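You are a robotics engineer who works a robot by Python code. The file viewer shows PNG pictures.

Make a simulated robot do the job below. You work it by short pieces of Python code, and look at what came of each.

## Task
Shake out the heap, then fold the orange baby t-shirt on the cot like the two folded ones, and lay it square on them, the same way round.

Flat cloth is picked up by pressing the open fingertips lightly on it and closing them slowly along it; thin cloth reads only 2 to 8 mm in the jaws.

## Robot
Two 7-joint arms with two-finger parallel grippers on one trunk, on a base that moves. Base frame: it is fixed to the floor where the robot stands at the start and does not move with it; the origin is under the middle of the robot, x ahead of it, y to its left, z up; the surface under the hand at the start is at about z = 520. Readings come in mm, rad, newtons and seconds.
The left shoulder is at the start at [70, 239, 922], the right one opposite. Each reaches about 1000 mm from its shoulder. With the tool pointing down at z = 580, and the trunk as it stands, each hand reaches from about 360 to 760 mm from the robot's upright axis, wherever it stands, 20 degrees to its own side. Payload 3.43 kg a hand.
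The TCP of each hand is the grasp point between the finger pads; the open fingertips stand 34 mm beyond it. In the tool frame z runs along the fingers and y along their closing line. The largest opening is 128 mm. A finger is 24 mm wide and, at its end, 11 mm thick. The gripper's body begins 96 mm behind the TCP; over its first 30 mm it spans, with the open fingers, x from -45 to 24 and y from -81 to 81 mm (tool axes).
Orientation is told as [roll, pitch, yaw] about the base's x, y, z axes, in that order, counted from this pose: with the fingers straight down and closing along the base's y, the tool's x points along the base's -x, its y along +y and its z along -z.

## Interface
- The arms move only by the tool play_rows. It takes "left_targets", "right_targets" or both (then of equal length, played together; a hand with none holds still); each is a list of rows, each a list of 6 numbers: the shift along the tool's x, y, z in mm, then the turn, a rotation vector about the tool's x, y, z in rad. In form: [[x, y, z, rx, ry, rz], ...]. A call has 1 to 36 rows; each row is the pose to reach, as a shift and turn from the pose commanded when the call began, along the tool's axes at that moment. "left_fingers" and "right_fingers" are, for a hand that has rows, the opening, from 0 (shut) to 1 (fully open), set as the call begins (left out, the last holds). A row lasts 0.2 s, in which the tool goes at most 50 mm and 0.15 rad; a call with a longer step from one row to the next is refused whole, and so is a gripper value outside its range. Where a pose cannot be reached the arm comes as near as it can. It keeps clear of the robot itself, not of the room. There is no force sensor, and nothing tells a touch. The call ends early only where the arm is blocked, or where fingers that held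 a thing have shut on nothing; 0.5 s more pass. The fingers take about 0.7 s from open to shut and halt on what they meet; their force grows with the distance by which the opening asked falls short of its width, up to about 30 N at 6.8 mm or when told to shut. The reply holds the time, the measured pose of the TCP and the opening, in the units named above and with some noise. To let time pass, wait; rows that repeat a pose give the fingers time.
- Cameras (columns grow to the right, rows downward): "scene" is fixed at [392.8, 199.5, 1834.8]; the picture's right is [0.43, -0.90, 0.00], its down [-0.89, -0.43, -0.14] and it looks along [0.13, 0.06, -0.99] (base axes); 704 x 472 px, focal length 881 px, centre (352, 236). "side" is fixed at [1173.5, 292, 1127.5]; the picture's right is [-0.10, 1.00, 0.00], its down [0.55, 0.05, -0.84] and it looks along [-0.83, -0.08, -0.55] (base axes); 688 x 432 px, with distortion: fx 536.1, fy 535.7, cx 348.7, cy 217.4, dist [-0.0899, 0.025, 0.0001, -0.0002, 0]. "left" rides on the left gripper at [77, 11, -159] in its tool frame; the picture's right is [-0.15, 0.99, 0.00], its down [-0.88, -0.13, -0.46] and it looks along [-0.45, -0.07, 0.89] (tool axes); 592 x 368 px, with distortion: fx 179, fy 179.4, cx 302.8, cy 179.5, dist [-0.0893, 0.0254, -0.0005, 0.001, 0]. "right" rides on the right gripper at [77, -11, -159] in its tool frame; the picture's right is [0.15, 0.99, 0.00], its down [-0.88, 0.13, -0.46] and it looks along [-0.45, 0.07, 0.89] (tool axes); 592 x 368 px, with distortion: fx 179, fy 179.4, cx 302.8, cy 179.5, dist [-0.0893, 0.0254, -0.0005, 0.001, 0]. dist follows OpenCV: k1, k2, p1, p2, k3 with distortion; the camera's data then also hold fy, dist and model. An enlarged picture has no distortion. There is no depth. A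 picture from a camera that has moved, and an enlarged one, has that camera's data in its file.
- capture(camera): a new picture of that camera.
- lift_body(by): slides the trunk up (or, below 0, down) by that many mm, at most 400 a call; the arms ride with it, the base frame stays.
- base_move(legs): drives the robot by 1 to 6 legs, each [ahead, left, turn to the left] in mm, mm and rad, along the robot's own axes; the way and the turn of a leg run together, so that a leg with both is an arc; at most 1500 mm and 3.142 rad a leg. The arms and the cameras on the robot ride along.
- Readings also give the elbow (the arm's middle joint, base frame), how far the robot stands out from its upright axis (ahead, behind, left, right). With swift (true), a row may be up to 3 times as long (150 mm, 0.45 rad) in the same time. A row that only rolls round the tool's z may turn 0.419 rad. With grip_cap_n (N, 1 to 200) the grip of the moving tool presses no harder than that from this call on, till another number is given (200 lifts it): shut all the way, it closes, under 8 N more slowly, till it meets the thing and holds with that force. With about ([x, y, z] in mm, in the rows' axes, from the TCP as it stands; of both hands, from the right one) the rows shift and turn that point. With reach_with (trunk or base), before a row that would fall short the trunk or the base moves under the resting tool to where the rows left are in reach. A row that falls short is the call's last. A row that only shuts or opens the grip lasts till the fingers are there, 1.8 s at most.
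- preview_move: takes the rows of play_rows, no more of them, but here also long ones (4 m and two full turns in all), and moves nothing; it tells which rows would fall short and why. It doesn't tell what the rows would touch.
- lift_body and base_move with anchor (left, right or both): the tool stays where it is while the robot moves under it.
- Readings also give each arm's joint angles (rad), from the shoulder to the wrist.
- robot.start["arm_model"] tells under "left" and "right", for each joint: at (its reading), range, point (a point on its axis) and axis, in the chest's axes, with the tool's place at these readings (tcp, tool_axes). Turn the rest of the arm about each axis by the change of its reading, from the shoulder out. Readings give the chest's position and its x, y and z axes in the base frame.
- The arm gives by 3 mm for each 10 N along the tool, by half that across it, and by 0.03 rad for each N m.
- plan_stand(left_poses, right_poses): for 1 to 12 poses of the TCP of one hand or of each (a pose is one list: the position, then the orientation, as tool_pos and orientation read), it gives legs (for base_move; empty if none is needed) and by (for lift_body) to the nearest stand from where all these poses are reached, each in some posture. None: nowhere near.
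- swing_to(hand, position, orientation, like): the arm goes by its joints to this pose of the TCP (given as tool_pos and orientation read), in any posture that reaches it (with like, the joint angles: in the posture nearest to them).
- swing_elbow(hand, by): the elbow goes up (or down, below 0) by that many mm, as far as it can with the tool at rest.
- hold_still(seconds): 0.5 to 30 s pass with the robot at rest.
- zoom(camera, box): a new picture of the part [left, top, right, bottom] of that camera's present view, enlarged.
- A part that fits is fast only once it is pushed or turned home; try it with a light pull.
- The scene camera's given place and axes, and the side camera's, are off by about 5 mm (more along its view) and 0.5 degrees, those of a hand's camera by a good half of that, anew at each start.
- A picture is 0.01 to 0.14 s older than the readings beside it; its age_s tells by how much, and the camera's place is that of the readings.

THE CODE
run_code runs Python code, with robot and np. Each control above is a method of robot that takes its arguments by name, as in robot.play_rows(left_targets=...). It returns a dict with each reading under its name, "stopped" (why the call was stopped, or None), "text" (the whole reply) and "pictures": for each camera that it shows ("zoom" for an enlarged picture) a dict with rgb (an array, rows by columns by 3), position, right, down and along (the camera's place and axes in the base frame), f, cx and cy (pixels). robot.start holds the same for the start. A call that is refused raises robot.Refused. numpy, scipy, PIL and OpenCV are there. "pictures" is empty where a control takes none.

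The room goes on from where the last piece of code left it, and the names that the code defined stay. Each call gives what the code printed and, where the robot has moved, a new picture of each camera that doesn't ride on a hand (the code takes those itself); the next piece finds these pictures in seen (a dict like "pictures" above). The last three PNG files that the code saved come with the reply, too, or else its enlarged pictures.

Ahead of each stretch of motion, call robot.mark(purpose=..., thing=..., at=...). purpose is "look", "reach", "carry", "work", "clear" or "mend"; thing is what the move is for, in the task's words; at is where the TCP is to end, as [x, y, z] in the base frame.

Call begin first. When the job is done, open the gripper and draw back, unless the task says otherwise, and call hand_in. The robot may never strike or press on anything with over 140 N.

Request:
begin()

```text
The code runs in /workdir/runs/start0.
time: 0.0
left_tool_pos: [371.8, 512.0, 854.6]
left_orientation: [0.0, 0.0, 0.002]
left_gripper_width: 128.1
left_joint angles: [0.311, 1.817, 0.012, 2.122, 1.944, -1.717, 0.543]
left_elbow: [69.0, 655.0, 1031.0]
right_tool_pos: [602.1, -17.0, 797.3]
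right_orientation: [-0.002, 0.0, 0.0]
right_gripper_width: 128.1
right_joint angles: [1.733, 0.297, -1.499, 1.597, 1.728, -1.684, 1.316]
right_elbow: [483.0, -333.0, 992.0]
trunk travel left (down, up): [-402.0, 538.0]
robot x, y, heading: [1.4, 3.9, 0.001]
stands out: [650.0, 300.0, 740.0, 400.0]
chest position: [3.0, 1.7, 921.2]
chest axes: [[1.0, 0.0, -0.0033], [0.0, 1.0, -0.0018], [0.0033, 0.0018, 1.0]]
at 0 s; pictures: scene, side
```

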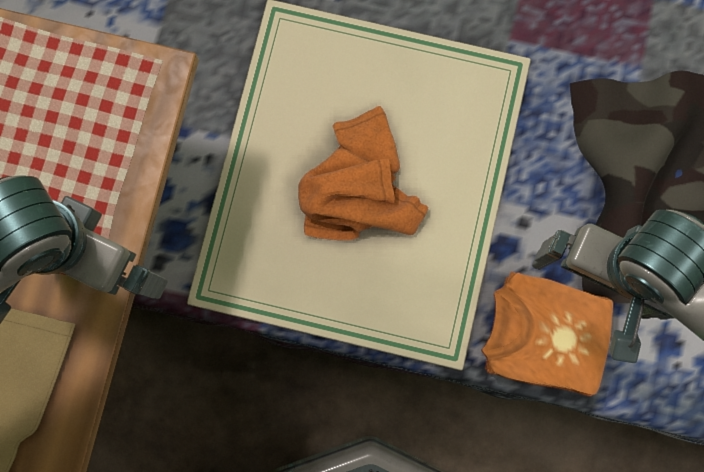

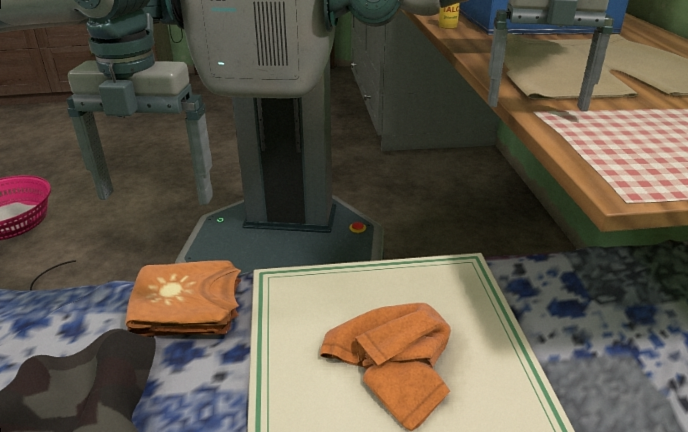

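```python
import cv2, json
from PIL import Image
print(robot.start.keys())
for k,v in robot.start['pictures'].items():
    print(k,{a:b for a,b in v.items() if a!='rgb'})
print(robot.start['arm_model'])
def save(p,name):
    Image.fromarray(np.asarray(p['rgb']).astype(np.uint8)).save(name)
z=robot.zoom(camera='scene',box=[470,255,630,410]); save(z['pictures']['zoom'],'a.png')
z=robot.zoom(camera='scene',box=[270,85,450,260]); save(z['pictures']['zoom'],'b.png')
z=robot.zoom(camera='side',box=[110,240,260,350]); save(z['pictures']['zoom'],'c.png')
print({a:b for a,b in z['pictures']['zoom'].items() if a!='rgb'})
```

```text
dict_keys(['stopped', 'text', 'time', 'left_tool_pos', 'left_orientation', 'left_gripper_width', 'left_joint angles', 'left_elbow', 'right_tool_pos', 'right_orientation', 'right_gripper_width', 'right_joint angles', 'right_elbow', 'trunk travel left (down, up)', 'robot x, y, heading', 'stands out', 'chest position', 'chest axes', 'pictures', 'arm_model'])
scene {'position': array([ 392.8,  199.5, 1834.8]), 'right': array([ 0.4339, -0.901 ,  0.    ]), 'down': array([-0.8918, -0.4295, -0.1426]), 'along': array([ 0.1285,  0.0619, -0.9898]), 'f': 880.8, 'cx': 352.0, 'cy': 236.0, 'age_s': 0.046}
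right {'position': array([525.2, -27.7, 956.3]), 'right': array([-1.439e-01,  9.896e-01, -3.000e-04]), 'down': array([0.8808, 0.1282, 0.4558]), 'along': array([ 0.4511,  0.0653, -0.8901]), 'f': 179.0, 'cx': 302.8, 'cy': 179.5, 'fy': 179.4, 'dist': array([-0.0893,  0.0254, -0.0005,  0.001 ,  0.    ]), 'model': 'radial', 'age_s': 0.046}
left {'position': array([ 295. ,  523.2, 1014.4]), 'right': array([1.471e-01, 9.891e-01, 9.000e-04]), 'down': array([ 0.8807, -0.1313,  0.4552]), 'along': array([ 0.4503, -0.0662, -0.8904]), 'f': 179.0, 'cx': 302.8, 'cy': 179.5, 'fy': 179.4, 'dist': array([-0.0893,  0.0254, -0.0005,  0.001 ,  0.    ]), 'model': 'radial', 'age_s': 0.045}
side {'position': array([1173.5,  292. , 1127.5]), 'right': array([-0.0965,  0.9953,  0.    ]), 'down': array([ 0.5452,  0.0529, -0.8367]), 'along': array([-0.8328, -0.0808, -0.5477]), 'f': 536.1, 'cx': 348.7, 'cy': 217.4, 'fy': 535.7, 'dist': array([-0.0899,  0.025 ,  0.0001, -0.0002,  0.    ]), 'model': 'radial', 'age_s': 0.04}
{'left': {'at': [0.31049, 1.81741, 0.01187, 2.1218, 1.94412, -1.7181, 0.54262], 'range': [[-1.15192, 2.96706], [-0.40143, 2.56563], [-2.56563, 2.56563], [0.03491, 2.51327], [-2.86234, 2.86234], [-2.00713, 2.00713], [-3.00197, 3.00197]], 'point': [[67.0, 161.6, 0.9], [67.0, 237.8, 1.0], [57.3, 362.4, 31.1], [65.6, 652.9, 111.6], [171.0, 624.9, 139.7], [364.8, 508.0, 174.0], [365.1, 508.2, 119.0]], 'axis': [[0.0, -1.0, -0.0018], [0.9512, -0.0005, 0.3086], [0.0753, -0.9693, -0.2339], [0.3105, 0.2457, -0.9183], [-0.8468, 0.5105, -0.1498], [-0.5155, -0.8569, -0.0063], [-0.0059, -0.0038, 1.0]], 'slides': [False, False, False, False, False, False, False], 'tcp': [366.2, 508.9, -62.0], 'tool_axes': [[-1.0, -0.0011, -0.0059], [-0.0011, 1.0, 0.0038], [0.0059, 0.0038, -1.0]]}, 'right': {'at':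 [1.73381, 0.29653, -1.49871, 1.59733, 1.72788, -1.68389, 1.31598], 'range': [[-1.15192, 2.96706], [-0.40143, 2.56563], [-2.56563, 2.56563], [0.03491, 2.51327], [-2.86234, 2.86234], [-2.00713, 2.00713], [-3.00197, 3.00197]], 'point': [[67.0, -164.9, 0.3], [67.0, -241.1, 0.1], [188.2, -278.7, 20.4], [480.0, -335.3, 71.7], [538.0, -240.5, 89.5], [595.3, -20.5, 116.3], [595.7, -20.4, 61.3]], 'axis': [[0.0, -1.0, -0.0018], [0.1656, 0.0018, -0.9862], [0.9431, -0.2926, 0.1578], [-0.1859, -0.0707, 0.98], [0.2504, 0.9611, 0.1168], [0.9675, -0.2528, 0.0057], [0.0065, 0.0025, -1.0]], 'slides': [False, False, False, False, False, False, False], 'tcp': [596.9, -19.9, -119.7], 'tool_axes': [[-1.0, 0.0008, -0.0065], [0.0008, 1.0, 0.0025], [0.0065, 0.0025, -1.0]]}}
{'position': array([1173.5,  292. , 1127.5]), 'right': array([-0.0965,  0.9953,  0.    ]), 'down': array([ 0.5452,  0.0529, -0.8367]), 'along': array([-0.8328, -0.0808, -0.5477]), 'f': 2055.0, 'cx': 982.1, 'cy': -87.1, 'age_s': 0.04}
at 0 s; pictures: a.png, b.png, c.png
```

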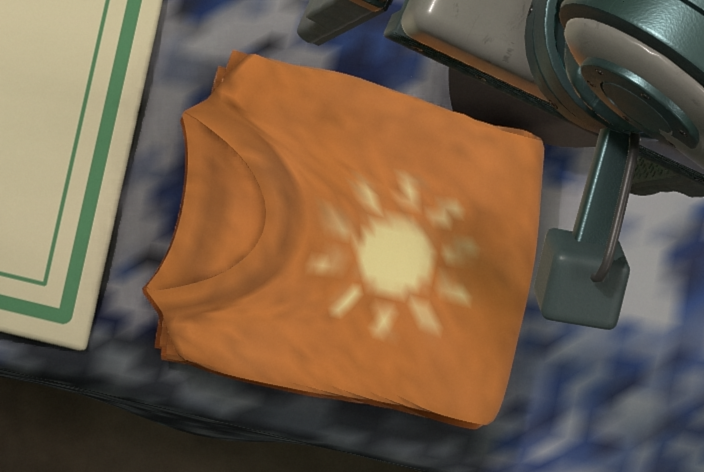

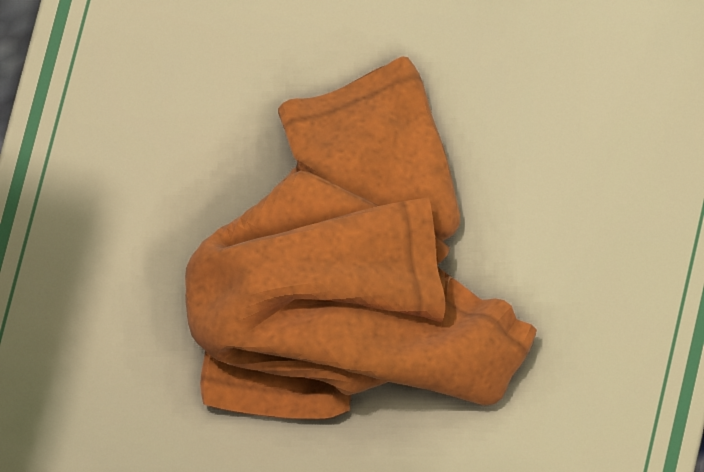

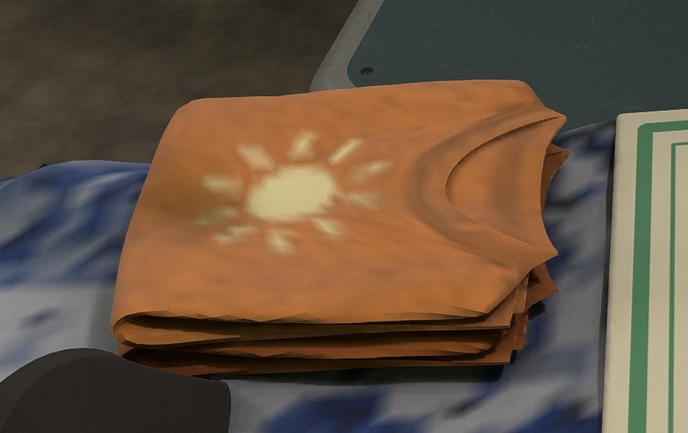

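```python
z=robot.zoom(camera='side',box=[305,290,470,432]); save(z['pictures']['zoom'],'a.png')
p=robot.capture(camera='right')['pictures']['right']
Image.fromarray(p['rgb']).resize((1184,736),Image.LANCZOS).save('b.png')
p=robot.capture(camera='left')['pictures']['left']
Image.fromarray(p['rgb']).resize((1184,736),Image.LANCZOS).save('c.png')
```

```text
at 0 s; pictures: a.png, b.png, c.png
```

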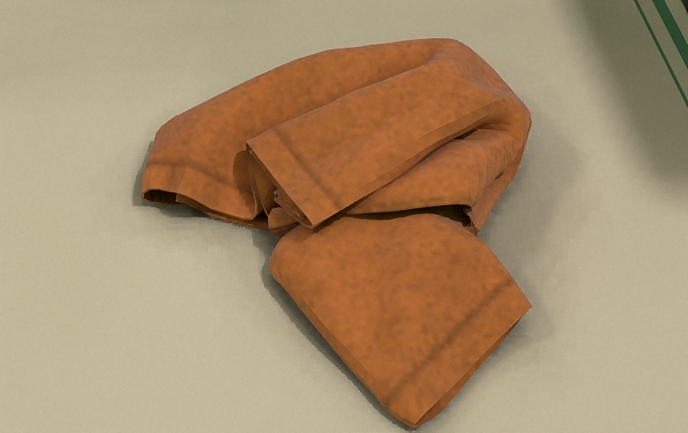

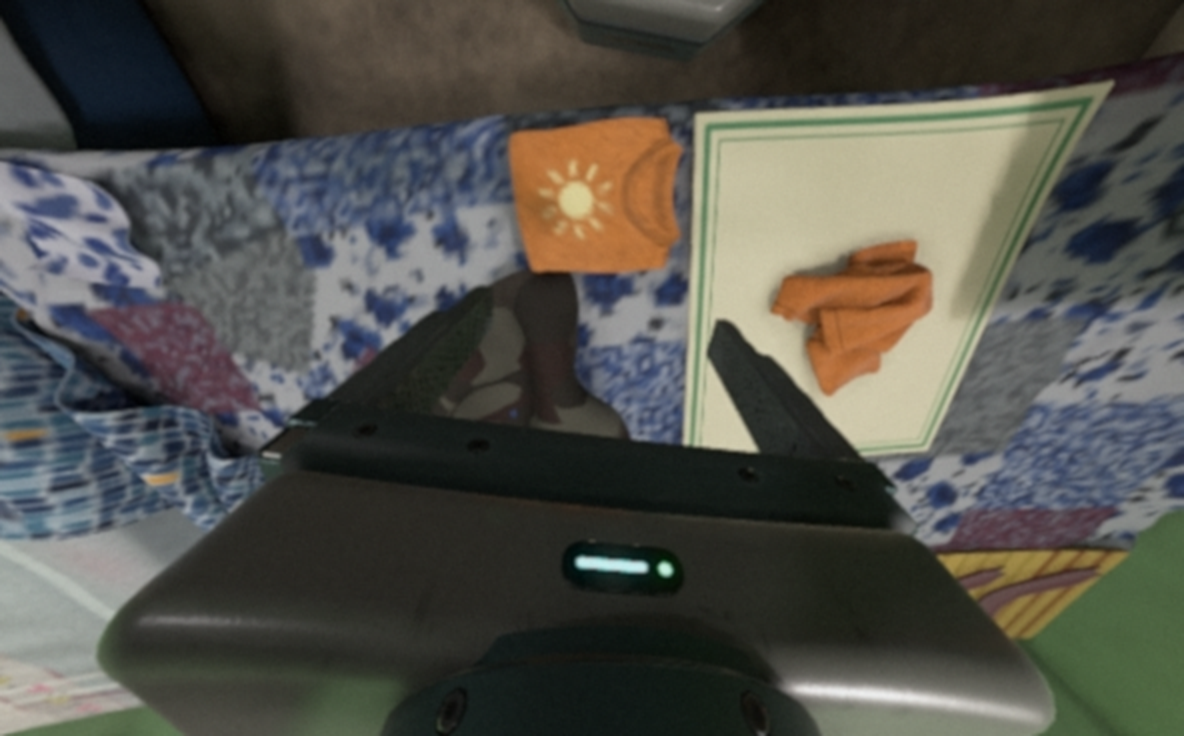

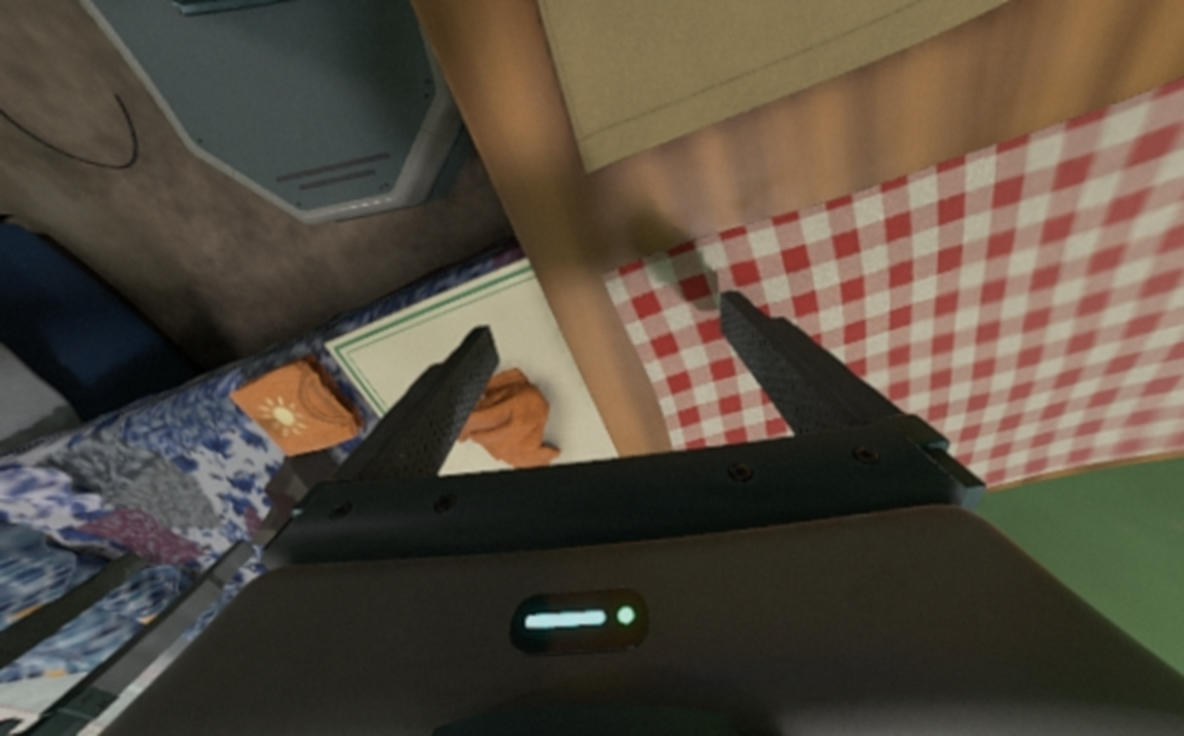

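```python
from scipy.spatial.transform import Rotation as Rot
np.set_printoptions(precision=1,suppress=True)
def ray(p,u,v):
    f=p['f']; fy=p.get('fy',f)
    if p.get('dist') is not None:
        K=np.array([[f,0,p['cx']],[0,fy,p['cy']],[0,0,1.]])
        x,y=cv2.undistortPointsIter(np.array([[[u,v]]],float),K,np.array(p['dist'],float),None,None,(3,100,1e-9))[0,0]
    else: x,y=(u-p['cx'])/f,(v-p['cy'])/fy
    d=np.array(p['right'])*x+np.array(p['down'])*y+np.array(p['along'])
    return np.array(p['position'],float),d/np.linalg.norm(d)
def onz(p,u,v,z):
    o,d=ray(p,u,v); return o+d*(z-o[2])/d[2]
def proj(p,P):
    P=np.atleast_2d(np.array(P,float))-p['position']
    c=np.stack([P@p['right'],P@p['down'],P@p['along']],1)
    x=c[:,0]/c[:,2]; y=c[:,1]/c[:,2]
    if p.get('dist') is not None:
        k1,k2,p1,p2,k3=p['dist']; r2=x*x+y*y; s=1+k1*r2+k2*r2**2+k3*r2**3
        x,y=x*s+2*p1*x*y+p2*(r2+2*x*x), y*s+p1*(r2+2*y*y)+2*p2*x*y
    return np.stack([x*p['f']+p['cx'],y*p.get('fy',p['f'])+p['cy']],1)
def tri(*obs):
    A=np.zeros((3,3));b=np.zeros(3);R=[]
    for p,u,v in obs:
        o,d=ray(p,u,v);M=np.eye(3)-np.outer(d,d);A+=M;b+=M@o;R.append((o,M))
    P=np.linalg.solve(A,b)
    return P,[round(float(np.linalg.norm(M@(P-o))),1) for o,M in R]
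S0=robot.start['pictures']
sc,sd,rc,lc=S0['scene'],S0['side'],S0['right'],S0['left']
print('mat near right',tri((sc,463,369),(sd,253,269),(rc,347.5,56.5)))
print('mat near left',tri((sc,188,303),(sd,482,253),(rc,556.5,40.5)))
print('mat far right',onz(sc,529,59,520)); print('mat far left',onz(sc,269,-1,520))
print('sun',tri((sc,564.5,340),(sd,171,290),(rc,287.5,100)))
print('table corner',tri((sc,196,54),(sd,600,217)))
print('cloth corner',tri((sc,162,60),(sd,626,204)))
print('checker',tri((sd,536,112),(lc,302.5,137)))
def zm(cam,box):
    return robot.zoom(camera=cam,box=box)['pictures']['zoom']
def rect(p,z,x0,x1,y0,y1,s=2.0,name=None,grid=50):
    # top view: up=+x, left=+y
    W=int((y1-y0)*s);H=int((x1-x0)*s)
    uu,vv=np.meshgrid(np.arange(W),np.arange(H))
    P=np.stack([x1-vv.ravel()/s,y1-uu.ravel()/s,np.full(W*H,z)],1)
    q=proj(p,P).astype(np.float32)
    im=cv2.remap(np.ascontiguousarray(p['rgb']),q[:,0].reshape(H,W),q[:,1].reshape(H,W),cv2.INTER_CUBIC)
    if grid:
        ov=im.copy()
        for x in range(int(np.ceil(x0/grid))*grid,int(x1)+1,grid):
            v=int((x1-x)*s);cv2.line(ov,(0,v),(W,v),(0,0,255),1)
        for y in range(int(np.ceil(y0/grid))*grid,int(y1)+1,grid):
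            u=int((y1-y)*s);cv2.line(ov,(u,0),(u,H),(0,0,255),1)
        im=cv2.addWeighted(ov,.3,im,.7,0)
        for x in range(int(np.ceil(x0/grid))*grid,int(x1)+1,grid):
            cv2.putText(im,str(x),(2,int((x1-x)*s)-2),0,.45,(0,0,160),1,cv2.LINE_AA)
        for y in range(int(np.ceil(y0/grid))*grid,int(y1)+1,grid):
            cv2.putText(im,str(y),(int((y1-y)*s)+2,12),0,.45,(0,0,160),1,cv2.LINE_AA)
    if name: Image.fromarray(im).save(name)
    return im
rect(sc,525,250,1000,-250,700,1.1,'a.png');
```

```text
mat near right (array([453. ,  51.4, 535.1]), [2.7, 1.3, 2.8])
mat near left (array([365. , 458.1, 530.3]), [2.4, 3.8, 2.4])
mat far right [933.  154.6 520. ]
mat far left [845.5 562.1 520. ]
sun (array([551.8, -58.1, 560.8]), [4.3, 1.4, 3.3])
table corner (array([646.3, 531.3, 800.1]), [2.4, 2.4])
cloth corner (array([621.2, 566.1, 803.9]), [0.3, 0.3])
checker (array([345.4, 514.7, 804.4]), [0.8, 0.8])
at 0 s; pictures: a.png
```

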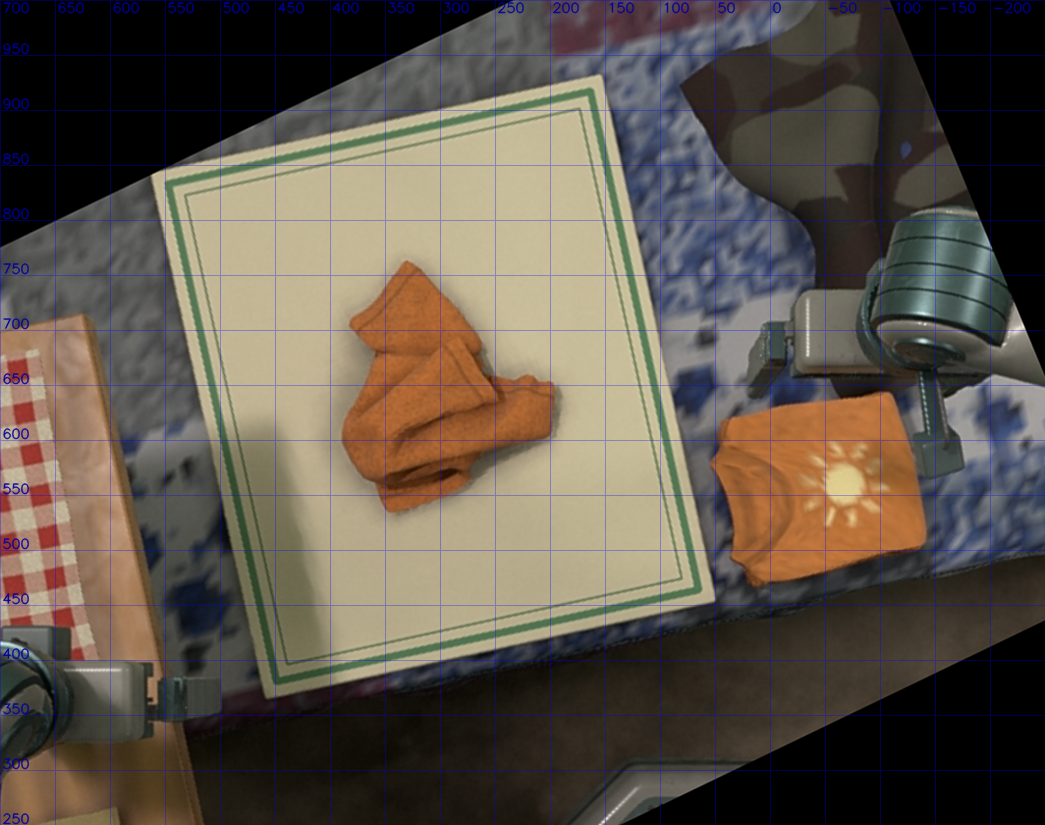

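```python
def big(p,name,s=1.5,gain=1.0):
    im=np.clip(p['rgb'].astype(float)*gain,0,255).astype(np.uint8)
    Image.fromarray(im).resize((int(im.shape[1]*s),int(im.shape[0]*s)),Image.LANCZOS).save(name)
za=zm('scene',[320,140,440,245]); big(za,'a.png',1.6,1.3)
zb=zm('side',[312,310,412,380]); big(zb,'b.png',1.6,1.4)
zc=zm('right',[375,110,480,205]); big(zc,'c.png',1.8,1.2)
```

```text
at 0 s; pictures: a.png, b.png, c.png
```

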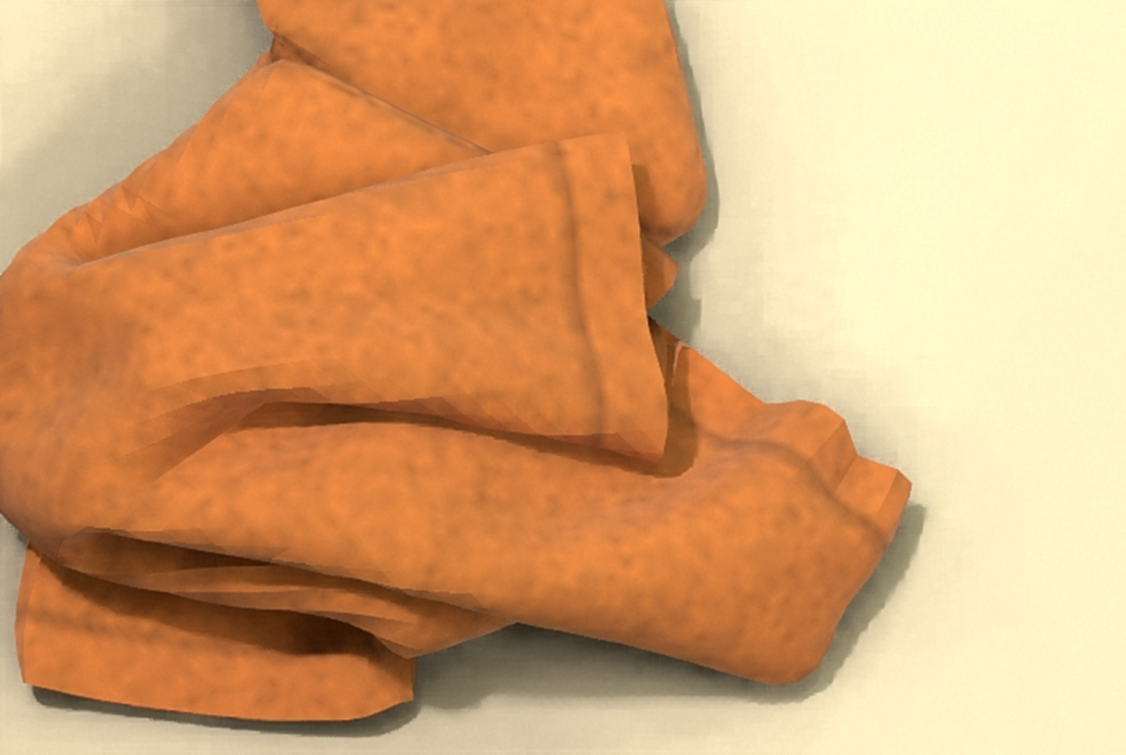

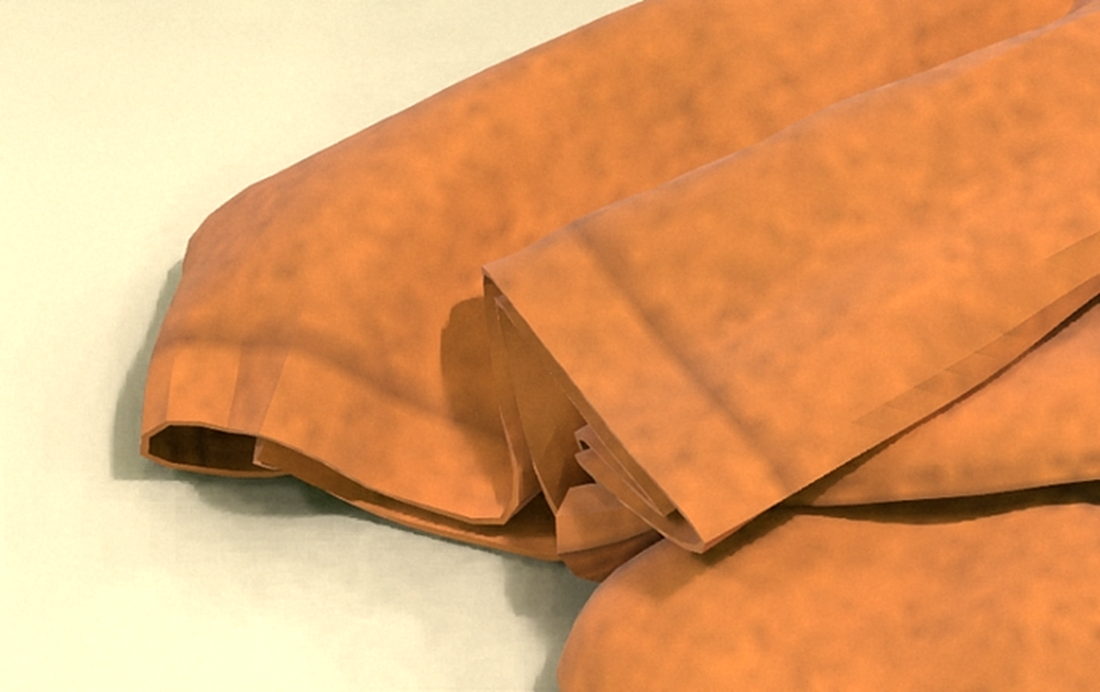

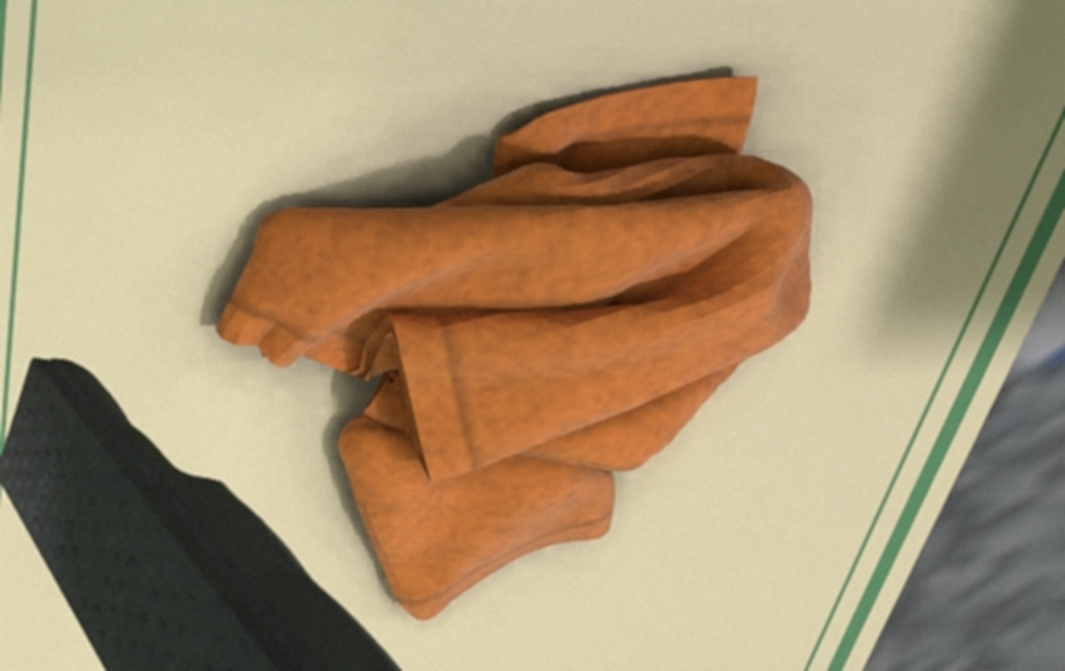

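```python
def montage(items,name,cols=4,size=300):
    tiles=[];ps=[]
    for cam,u,v,h in items:
        W,H={'scene':(704,472),'side':(688,432)}.get(cam,(592,368))
        box=[max(0,u-h*W/H),max(0,v-h),min(W,u+h*W/H),min(H,v+h)]
        p=zm(cam,[int(round(b)) for b in box]); ps.append(p)
        src=robot.capture(camera=cam)['pictures'][cam]
        o,d=ray(src,u,v); c=proj(p,o+d*500)[0]
        x0=int(round(c[0]-size/2));y0=int(round(c[1]-size/2))
        im=np.array(Image.fromarray(p['rgb']).crop((x0,y0,x0+size,y0+size)))
        q=dict(p);q['cx']=p['cx']-x0;q['cy']=p['cy']-y0;q['rgb']=im;ps[-1]=q
        tiles.append(im)
    while len(tiles)%cols: tiles.append(np.zeros_like(tiles[0]))
    M=np.vstack([np.hstack(tiles[i:i+cols]) for i in range(0,len(tiles),cols)])
    Image.fromarray(M).save(name); return ps
itemsA=[('scene',455,355,40),('scene',200,296,40),('scene',520,68,40),('scene',275,12,40),
 ('side',262,275,36),('side',472,260,36),('side',104,195,36),('side',205,198,36),
 ('right',354,63,31),('right',540,52,31),('right',458,218,31),('right',352,218,31)]
PA=montage(itemsA,'a.png')
itemsB=[('side',493,100,36),('side',585,104,36),('scene',155,287,40),('scene',545,258,40),
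 ('left',170,174,31),('scene',371,445,40),('left',175,100,31),('right',320,20,31)]
PB=montage(itemsB,'b.png')
```

```text
at 0 s; pictures: a.png, b.png
```

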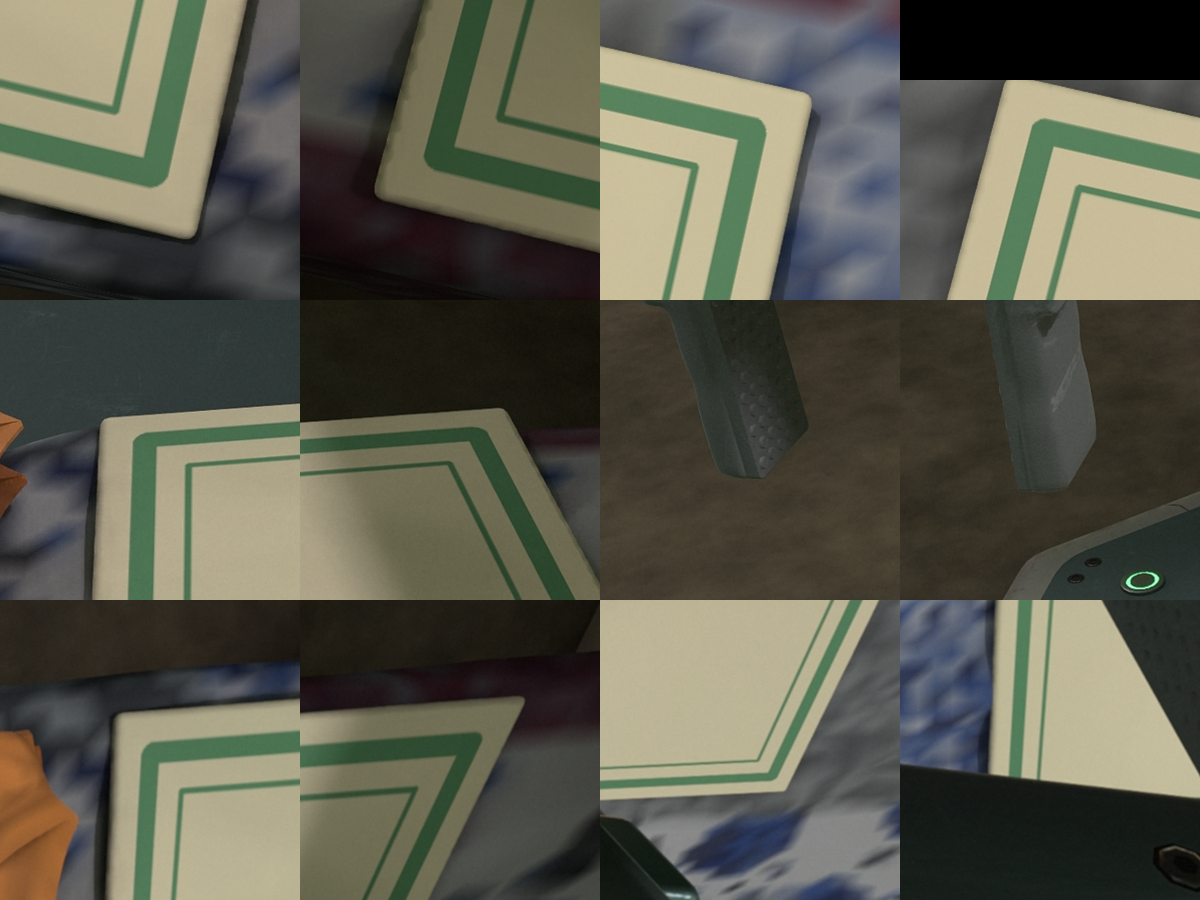

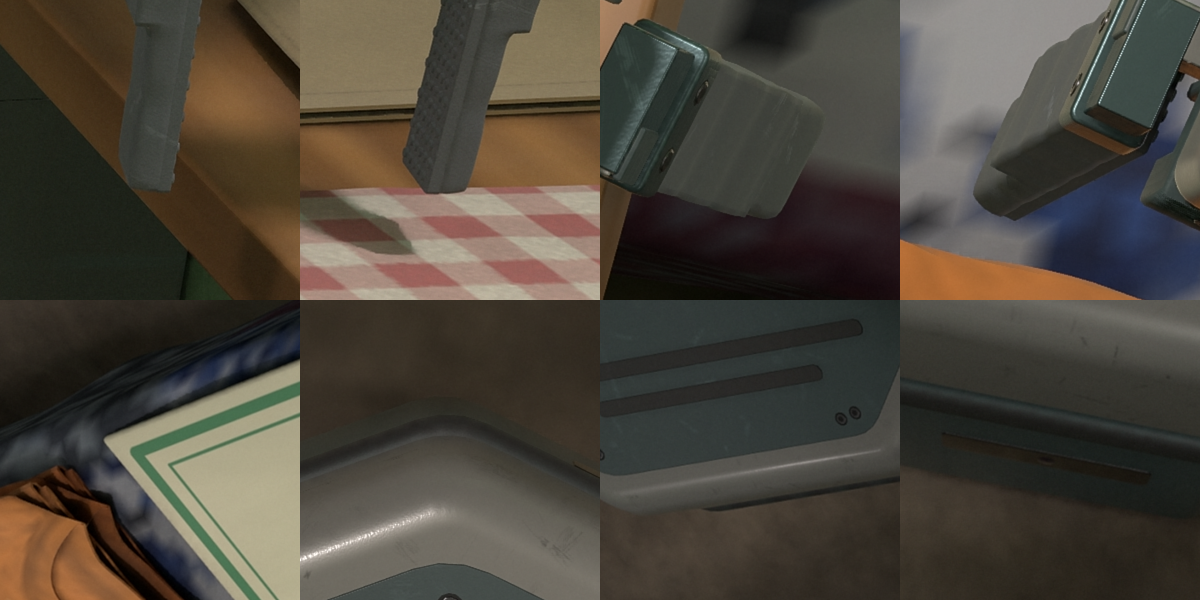

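```python
from scipy.optimize import least_squares
R0=np.diag([-1.,1,-1])
def Rof(o): return Rot.from_euler('xyz',o).as_matrix()@R0
def ori(R): return Rot.from_matrix(R@R0.T).as_euler('xyz')
st=robot.start
def toolpt(s,h,q): return np.array(s[h+'_tool_pos'])+Rof(s[h+'_orientation'])@np.array(q,float)
def corr(p,c):
    q=dict(p);Rr=Rot.from_rotvec(c[3:]).as_matrix()
    q['position']=np.array(p['position'])+c[:3]
    for k in('right','down','along'): q[k]=Rr@np.array(p[k])
    return q
matobs=[('scene',PA[0],117,111,(-1,-1)),('scene',PA[1],200,118,(-1,1)),('scene',PA[2],96,166,(1,-1)),('scene',PA[3],179,188,(1,1)),
('side',PA[4],189,165,(-1,-1)),('side',PA[5],152,163,(-1,1)),('right',PA[8],182,191,(-1,-1)),('right',PA[9],116,188,(-1,1)),('right',PA[10],158,161,(1,1)),('left',PB[4],171,165,(-1,-1))]
fixobs=[('side',PA[6],186,154,toolpt(st,'right',[0,-64,34]),1.2),('side',PA[7],117,190,toolpt(st,'right',[-11,64,34]),1.2),
('side',PB[0],171,190,toolpt(st,'left',[-11,-64,34]),1.2),('side',PB[1],115,176,toolpt(st,'left',[0,64,34]),1.2)]
cams=['scene','side','right','left']
def resid(x):
    C={k:x[6*i:6*i+6] for i,k in enumerate(cams)}
    cx,cy,cz,th,a,b=x[24:30];r=[]
    for k,p,u,v,(s1,s2) in matobs:
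        P=np.array([cx+np.cos(th)*a*s1-np.sin(th)*b*s2,cy+np.sin(th)*a*s1+np.cos(th)*b*s2,cz])
        o,d=ray(corr(p,C[k]),u,v);r+=list(np.cross(P-o,d)/0.4)
    for k,p,u,v,P,s in fixobs:
        o,d=ray(corr(p,C[k]),u,v);r+=list(np.cross(P-o,d)/s)
    for k in cams:
        s=1 if k in('scene','side') else .55
        r+=list(C[k][:3]/(4*s))+list(C[k][3:]/(0.006*s))
    return np.array(r)
x0=np.r_[np.zeros(24),649,306,527,.213,220,180]
sol=least_squares(resid,x0,x_scale=np.r_[np.tile([1,1,1,.001,.001,.001],4),1,1,1,.001,1,1])
cov=np.linalg.inv(sol.jac.T@sol.jac)
print(sol.cost,np.round(sol.x[24:],4).tolist(),np.round(np.sqrt(np.diag(cov))[24:],3).tolist())
CAL={k:sol.x[6*i:6*i+6] for i,k in enumerate(cams)}
for k in cams: print(k,CAL[k][:3],np.degrees(CAL[k][3:]).round(2).tolist())
print('base corner',tri((corr(sc,CAL['scene']),371,438),(corr(lc,CAL['left']),200,102)), tri((corr(sc,CAL['scene']),371,438),(corr(rc,CAL['right']),346,28)))
r=robot.preview_move(left_targets=[[-200,-150,0,0,0,0],[-360,-157,290,0,0,0]]);print(r['text']);print(r.keys())
```

```text
3.4674603892381475 [645.0906, 311.432, 527.0643, 0.2107, 217.8861, 183.2026] [1.521, 1.13, 1.749, 0.002, 0.654, 0.535]
scene [-0.9  1.3 -1.3] [0.26, 0.1, -0.2]
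side [ 1.1  1.4 -1. ] [0.0, -0.13, -0.17]
right [ 0.4 -0.5  1.7] [0.16, -0.15, 0.03]
left [-0.2  1.1 -1. ] [0.12, 0.03, 0.02]
base corner (array([278.9, 122.2, 274.9]), [8.2, 8.2]) (array([273.4, 112.5,  73.3]), [0.3, 0.3])
left hand would fall short: row 2 (row 2: joint 1, 2 at its end (1 is at the shoulder); short by 81.0 mm and 0.0 rad; another posture of the arm reaches the last pose; with reach_with the robot looks for a place from which the rows are in reach)
dict_keys(['stopped', 'text', 'left hand would fall short', 'pictures'])
at 0 s; pictures: scene, side
```

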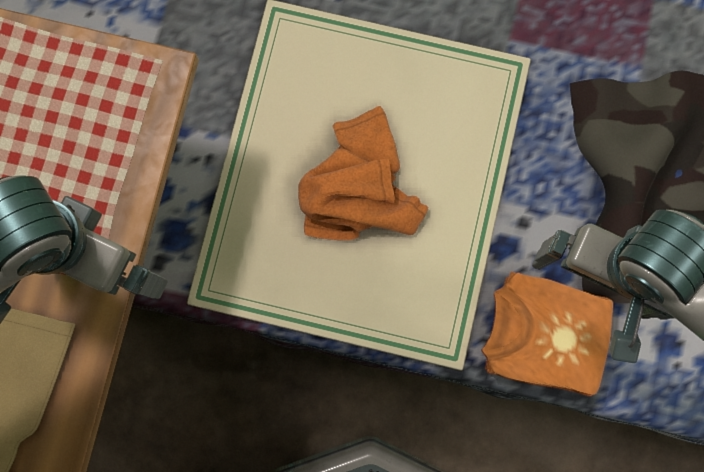

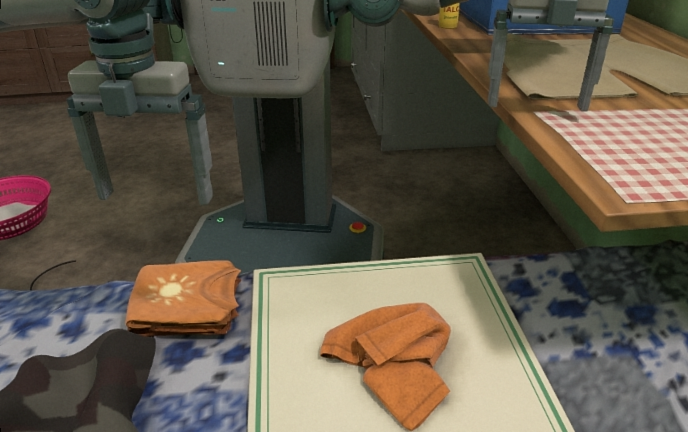

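```python
MC=sol.x[24:26].copy();TH=sol.x[27];ZM=527.0
RM=Rot.from_euler('z',TH).as_matrix()
def M(u,v,z): return np.r_[MC,0]+RM@np.array([u,v,z],float)
def Mi(P): return (np.array(P,float)-np.r_[MC,0])@RM
def cam(name,box=None):
    p=zm(name,box) if box is not None else robot.capture(camera=name)['pictures'][name]
    return corr(p,CAL[name]) if name in('scene','side') else p
def rectm(p,z,u0,u1,v0,v1,s=2.0,name=None,grid=50,gain=1.15):
    W=int((v1-v0)*s);H=int((u1-u0)*s)
    uu,vv=np.meshgrid(np.arange(W),np.arange(H))
    P=np.stack([u1-vv.ravel()/s,v1-uu.ravel()/s,np.full(W*H,z)],1)@RM.T+np.r_[MC,0]
    q=proj(p,P).astype(np.float32)
    im=cv2.remap(np.ascontiguousarray(p['rgb']),q[:,0].reshape(H,W),q[:,1].reshape(H,W),cv2.INTER_CUBIC)
    im=np.clip(im*gain,0,255).astype(np.uint8)
    if grid:
        ov=im.copy()
        us=range(int(np.ceil(u0/grid))*grid,int(u1)+1,grid);vs=range(int(np.ceil(v0/grid))*grid,int(v1)+1,grid)
        for x in us: v=int((u1-x)*s);cv2.line(ov,(0,v),(W,v),(0,0,255),1)
        for y in vs: u=int((v1-y)*s);cv2.line(ov,(u,0),(u,H),(0,0,255),1)
        im=cv2.addWeighted(ov,.25,im,.75,0)
        for x in us: cv2.putText(im,str(x),(2,int((u1-x)*s)-2),0,.45,(0,0,160),1,cv2.LINE_AA)
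        for y in vs: cv2.putText(im,str(y),(int((v1-y)*s)+2,12),0,.45,(0,0,160),1,cv2.LINE_AA)
    if name: Image.fromarray(im).save(name)
    return im
def top(z,u0,u1,v0,v1,s=2.0,name='a.png',grid=50,c='scene',gain=1.15):
    src=cam(c);H,W=src['rgb'].shape[:2]
    q=proj(src,[M(u,v,z) for u in(u0,u1) for v in(v0,v1)])
    box=[int(max(0,q[:,0].min())),int(max(0,q[:,1].min())),int(min(W,q[:,0].max())),int(min(H,q[:,1].max()))]
    p=cam(c,box); rectm(p,z,u0,u1,v0,v1,s,name,grid,gain); return p
AM=st['arm_model']
def fk(h,q):
    m=AM[h];R=np.eye(3);t=np.zeros(3);pts=[]
    for i in range(7):
        a=np.array(m['axis'][i]);a=a/np.linalg.norm(a);p=np.array(m['point'][i])
        pts.append(R@p+t)
        Ri=Rot.from_rotvec(a*(q[i]-m['at'][i])).as_matrix()
        t=R@(p-Ri@p)+t;R=R@Ri
    return R@np.array(m['tcp'])+t,R@np.array(m['tool_axes']).T,np.array(pts)
def chest(s): return np.array(s['chest position']),np.array(s['chest axes']).T
def ik(h,P,R,ch,q0,elbow_z=None,w=0.5):
    c,A=ch;Pc=A.T@(P-c);Rc=A.T@R;rg=np.array(AM[h]['range'])
    def f(q):
        p,r,pts=fk(h,q)
        out=list(p-Pc)+list(300*Rot.from_matrix(r@Rc.T).as_rotvec())+list(w*(q-q0))
        if elbow_z is not None: out.append(0.05*((A@pts[3]+c)[2]-elbow_z))
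        return out
    s=least_squares(f,np.clip(q0,rg[:,0]+.06,rg[:,1]-.06),bounds=(rg[:,0]+.05,rg[:,1]-.05),max_nfev=60)
    p,r,pts=fk(h,s.x)
    return s.x,np.linalg.norm(s.fun[:6]),pts@A.T+c
print('robot in mat frame',Mi([1.4,3.9,0]),'table corner',Mi(tri((corr(sc,CAL['scene']),196,54),(corr(sd,CAL['side']),600,217))[0]))
print('table edge',Mi(onz(corr(sc,CAL['scene']),88,470,800)))
top(535,-140,140,-140,140,3.5,'a.png',20)
top(555,-280,-40,-460,-200,3.5,'b.png',20)
for h in('left','right'):
    p,r,pts=fk(h,np.array(st[h+'_joint angles']));c,A=chest(st);print(A@p+c,st[h+'_tool_pos'],A@pts[3]+c)
```

```text
robot in mat frame [-693.8 -166.1    0. ] table corner [ 47.5 220.2 795.9]
table edge [-459.6  215.2  800. ]
[369.3 510.3 857.1] [371.8, 512.0, 854.6] [  69.   654.8 1031.2]
[599.6 -18.8 799.1] [602.1, -17.0, 797.3] [ 483.3 -333.7  991.6]
at 0 s; pictures: a.png, b.png
```

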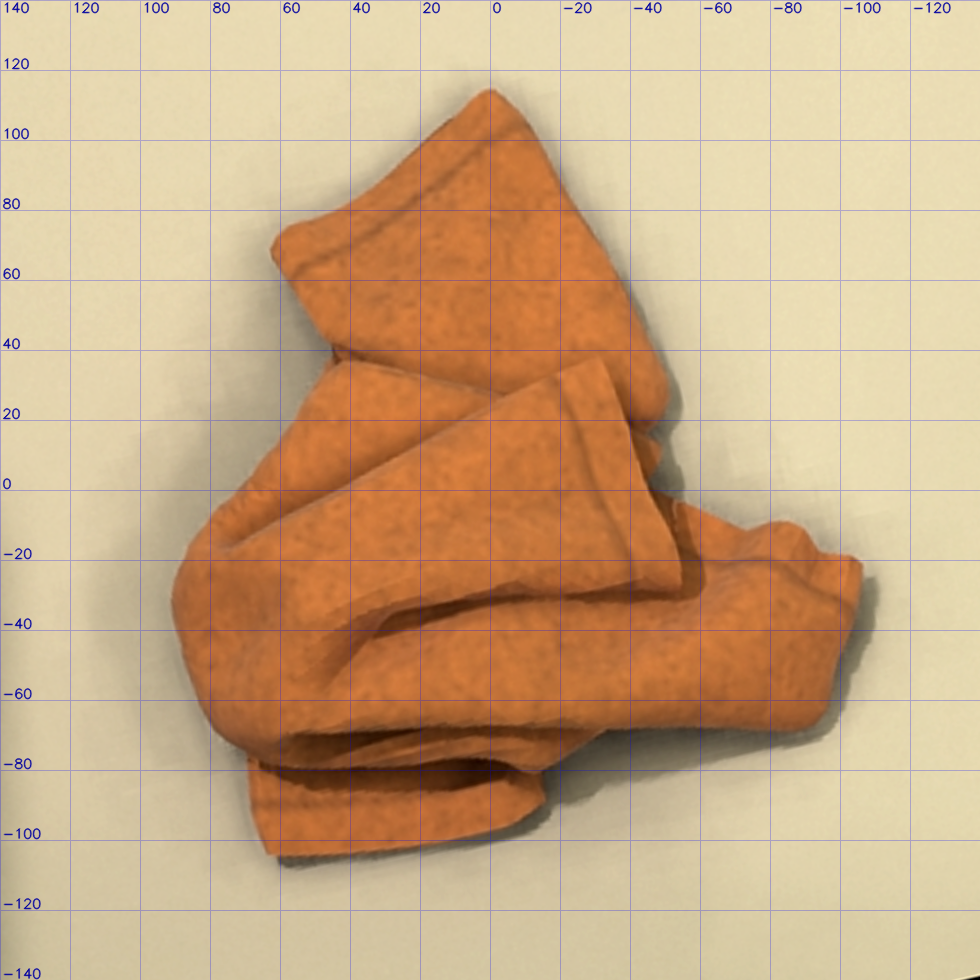

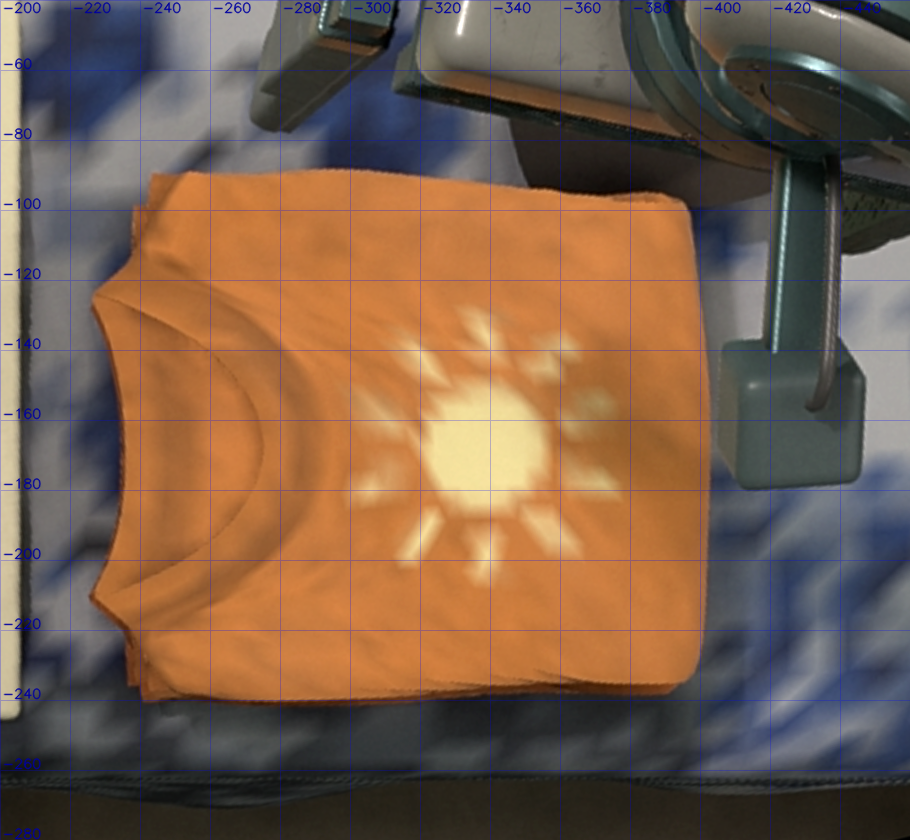

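```python
def RT(yaw,lean_u=0,lean_v=0):
    # tool down, yaw (deg) in the mat frame; fingers lean toward +u / +v by the given degrees
    w=np.radians([lean_v,-lean_u,0.])
    return RM@Rot.from_rotvec(w).as_matrix()@Rot.from_euler('z',np.radians(yaw)).as_matrix()@R0
def stand(u,v,z,head=0): return M(u,v,z),RM@Rot.from_euler('z',np.radians(head)).as_matrix()
def f2(q): return np.round(q,2).tolist()
print('blue box foot',Mi(onz(corr(sd,CAL['side']),478,29,800)),Mi(onz(corr(sd,CAL['side']),620,33,800)),'cabinet',Mi(onz(corr(sd,CAL['side']),382,150,0)),'can',Mi(onz(corr(sd,CAL['side']),449,28,800)))
qL0=np.array([1.4,.4,-1.1,1.2,1.4,-1.4,1.0]);qR0=np.array(st['right_joint angles'])
for zc in(960,1020):
  ch=stand(-597,-100,zc);print('chest z',zc)
  for h,u,v,z,yaw in[('left',90,5,561,0),('left',90,5,561,35),('left',90,5,561,-90),('left',90,5,561,90),('left',90,5,561,180),('left',160,-190,570,0),('left',-100,110,561,90),('left',-100,110,561,-90),('left',-166+60,-240,600,180),('left',-50,150,950,0),
                     ('right',-92,10,561,0),('right',-92,10,561,90),('right',150,-150,561,90),('right',150,-150,561,-90),('right',-220,-190,561,0),('right',-220,-400,600,0),('right',-50,-200,950,0)]:
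    q,e,pts=ik(h,M(u,v,z),RT(yaw),ch,qL0 if h=='left' else qR0,elbow_z=zc+20)
    print(h,u,v,z,yaw,'err %.1f'%e,f2(q),'elbow',Mi(pts[3]))
```

```text
blue box foot [-781.8  345.   800. ] [-730.8  698.7  800. ] cabinet [-1745.6   295.8     0. ] can [-796.4  275.2  800. ]
chest z 960
left 90 5 561 0 err 0.0 [1.66, 0.23, -2.26, 1.28, 1.89, -0.97, 0.92] elbow [-107.1  211.3  978.7]
left 90 5 561 35 err 0.0 [1.66, 0.23, -2.26, 1.28, 1.89, -0.97, 1.53] elbow [-107.1  211.2  978.8]
left 90 5 561 -90 err 0.0 [1.66, 0.23, -2.26, 1.28, 1.89, -0.97, -0.65] elbow [-107.1  211.5  978.5]
left 90 5 561 90 err 0.0 [1.66, 0.23, -2.26, 1.28, 1.89, -0.97, 2.49] elbow [-107.  211.  979.]
left 90 5 561 180 err 27.8 [0.76, -0.35, 0.25, 1.28, -0.44, -1.96, 2.95] elbow [-227.4   -1.6  689.8]
left 160 -190 570 0 err 9.2 [1.36, -0.35, -1.74, 0.19, 1.63, -1.34, 0.55] elbow [-148.2  -39.6  875.4]
left -100 110 561 90 err 0.4 [1.6, 0.71, -2.11, 2.04, 1.34, -1.1, 2.95] elbow [-186.4  395.7  956.3]
left -100 110 561 -90 err 0.0 [1.67, 0.67, -2.22, 2.05, 1.36, -1.02, -0.17] elbow [-178.3  383.9  979.4]
left -106 -240 600 180 err 209.7 [0.17, -0.35, -0.37, 1.97, -0.26, -1.96, 2.95] elbow [-430.3  -20.   574.1]
left -50 150 950 0 err 0.2 [1.81, 0.77, -1.29, 1.81, 1.87, -1.96, 1.12] elbow [-212.9  413.6 1050. ]
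right -92 10 561 0 err 0.0 [1.65, -0.09, -2.15, 1.6, 1.66, -0.99, 1.64] elbow [-106.  -274.4  979.5]
right -92 10 561 90 err 0.0 [1.65, -0.09, -2.15, 1.6, 1.66, -0.99, 0.07] elbow [-106.  -274.4  979.4]
right 150 -150 561 90 err 0.1 [1.64, -0.05, -2.52, 0.85, 2.36, -0.98, -0.96] elbow [-102.5 -298.9  965.7]
right 150 -150 561 -90 err 0.1 [1.64, -0.05, -2.52, 0.85, 2.36, -0.98, 2.18] elbow [-102.5 -298.9  965.8]
right -220 -190 561 0 err 0.0 [1.66, 0.33, -2.25, 2.3, 1.17, -1.04, 2.05] elbow [-116.3 -455.2  979.4]
right -220 -400 600 0 err 0.0 [1.74, 1.04, -2.25, 2.43, 1.21, -1.17, 1.44] elbow [-291.4 -697.8  979.5]
right -50 -200 950 0 err 0.2 [1.77, 0.44, -1.23, 1.74, 1.84, -1.96, 1.38] elbow [-140.  -496.9 1050.8]
chest z 1020
left 90 5 561 0 err 0.0 [1.64, 0.1, -2.52, 1.19, 2.13, -0.77, 0.8] elbow [-101.2  163.3 1026.8]
left 90 5 561 35 err 0.0 [1.64, 0.1, -2.52, 1.19, 2.13, -0.77, 1.41] elbow [-101.2  163.3 1026.8]
left 90 5 561 -90 err 0.0 [1.64, 0.1, -2.52, 1.19, 2.13, -0.77, -0.77] elbow [-101.2  163.3 1026.8]
left 90 5 561 90 err 0.0 [1.64, 0.1, -2.52, 1.19, 2.13, -0.77, 2.37] elbow [-101.2  163.3 1026.8]
left 90 5 561 180 err 27.2 [0.71, -0.35, 0.29, 1.21, -0.44, -1.85, 2.95] elbow [-240.7   -0.5  735.1]
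left 160 -190 570 0 err 20.6 [1.25, -0.35, -1.45, 0.17, 1.29, -1.28, 0.54] elbow [-156.9  -39.8  903.3]
left -100 110 561 90 err 0.8 [1.48, 0.68, -2.11, 1.96, 1.25, -1.05, 2.95] elbow [-183.1  386.7  973.3]
left -100 110 561 -90 err 0.0 [1.68, 0.54, -2.43, 1.96, 1.31, -0.79, -0.09] elbow [-151.6  340.4 1039.2]
left -106 -240 600 180 err 193.3 [0.17, -0.35, -0.32, 1.88, -0.22, -1.96, 2.95] elbow [-429.7  -18.7  633.7]
left -50 150 950 0 err 0.0 [1.63, 0.78, -1.19, 1.89, 1.76, -1.96, 1.15] elbow [-206.8  418.9 1053.6]
right -92 10 561 0 err 0.0 [1.67, -0.22, -2.39, 1.51, 1.78, -0.75, 1.6] elbow [-116.8 -225.  1039. ]
right -92 10 561 90 err 0.0 [1.67, -0.22, -2.39, 1.51, 1.78, -0.75, 0.03] elbow [-116.8 -225.2 1038.8]
right 150 -150 561 90 err 0.3 [1.51, -0.08, -2.52, 0.71, 2.34, -0.97, -1.0] elbow [-106.8 -287.   970. ]
right 150 -150 561 -90 err 0.3 [1.51, -0.08, -2.52, 0.71, 2.34, -0.96, 2.14] elbow [-106.8 -287.   970.1]
right -220 -190 561 0 err 0.0 [1.67, 0.18, -2.48, 2.21, 1.03, -0.82, 2.2] elbow [-104.3 -396.2 1038.9]
right -220 -400 600 0 err 0.0 [1.73, 0.92, -2.47, 2.35, 1.04, -0.97, 1.56] elbow [-252.4 -668.4 1039.3]
right -50 -200 950 0 err 0.0 [1.62, 0.45, -1.18, 1.82, 1.73, -1.96, 1.41] elbow [-132.5 -500.5 1054.4]
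at 0 s; pictures: none, as the robot has not moved
```

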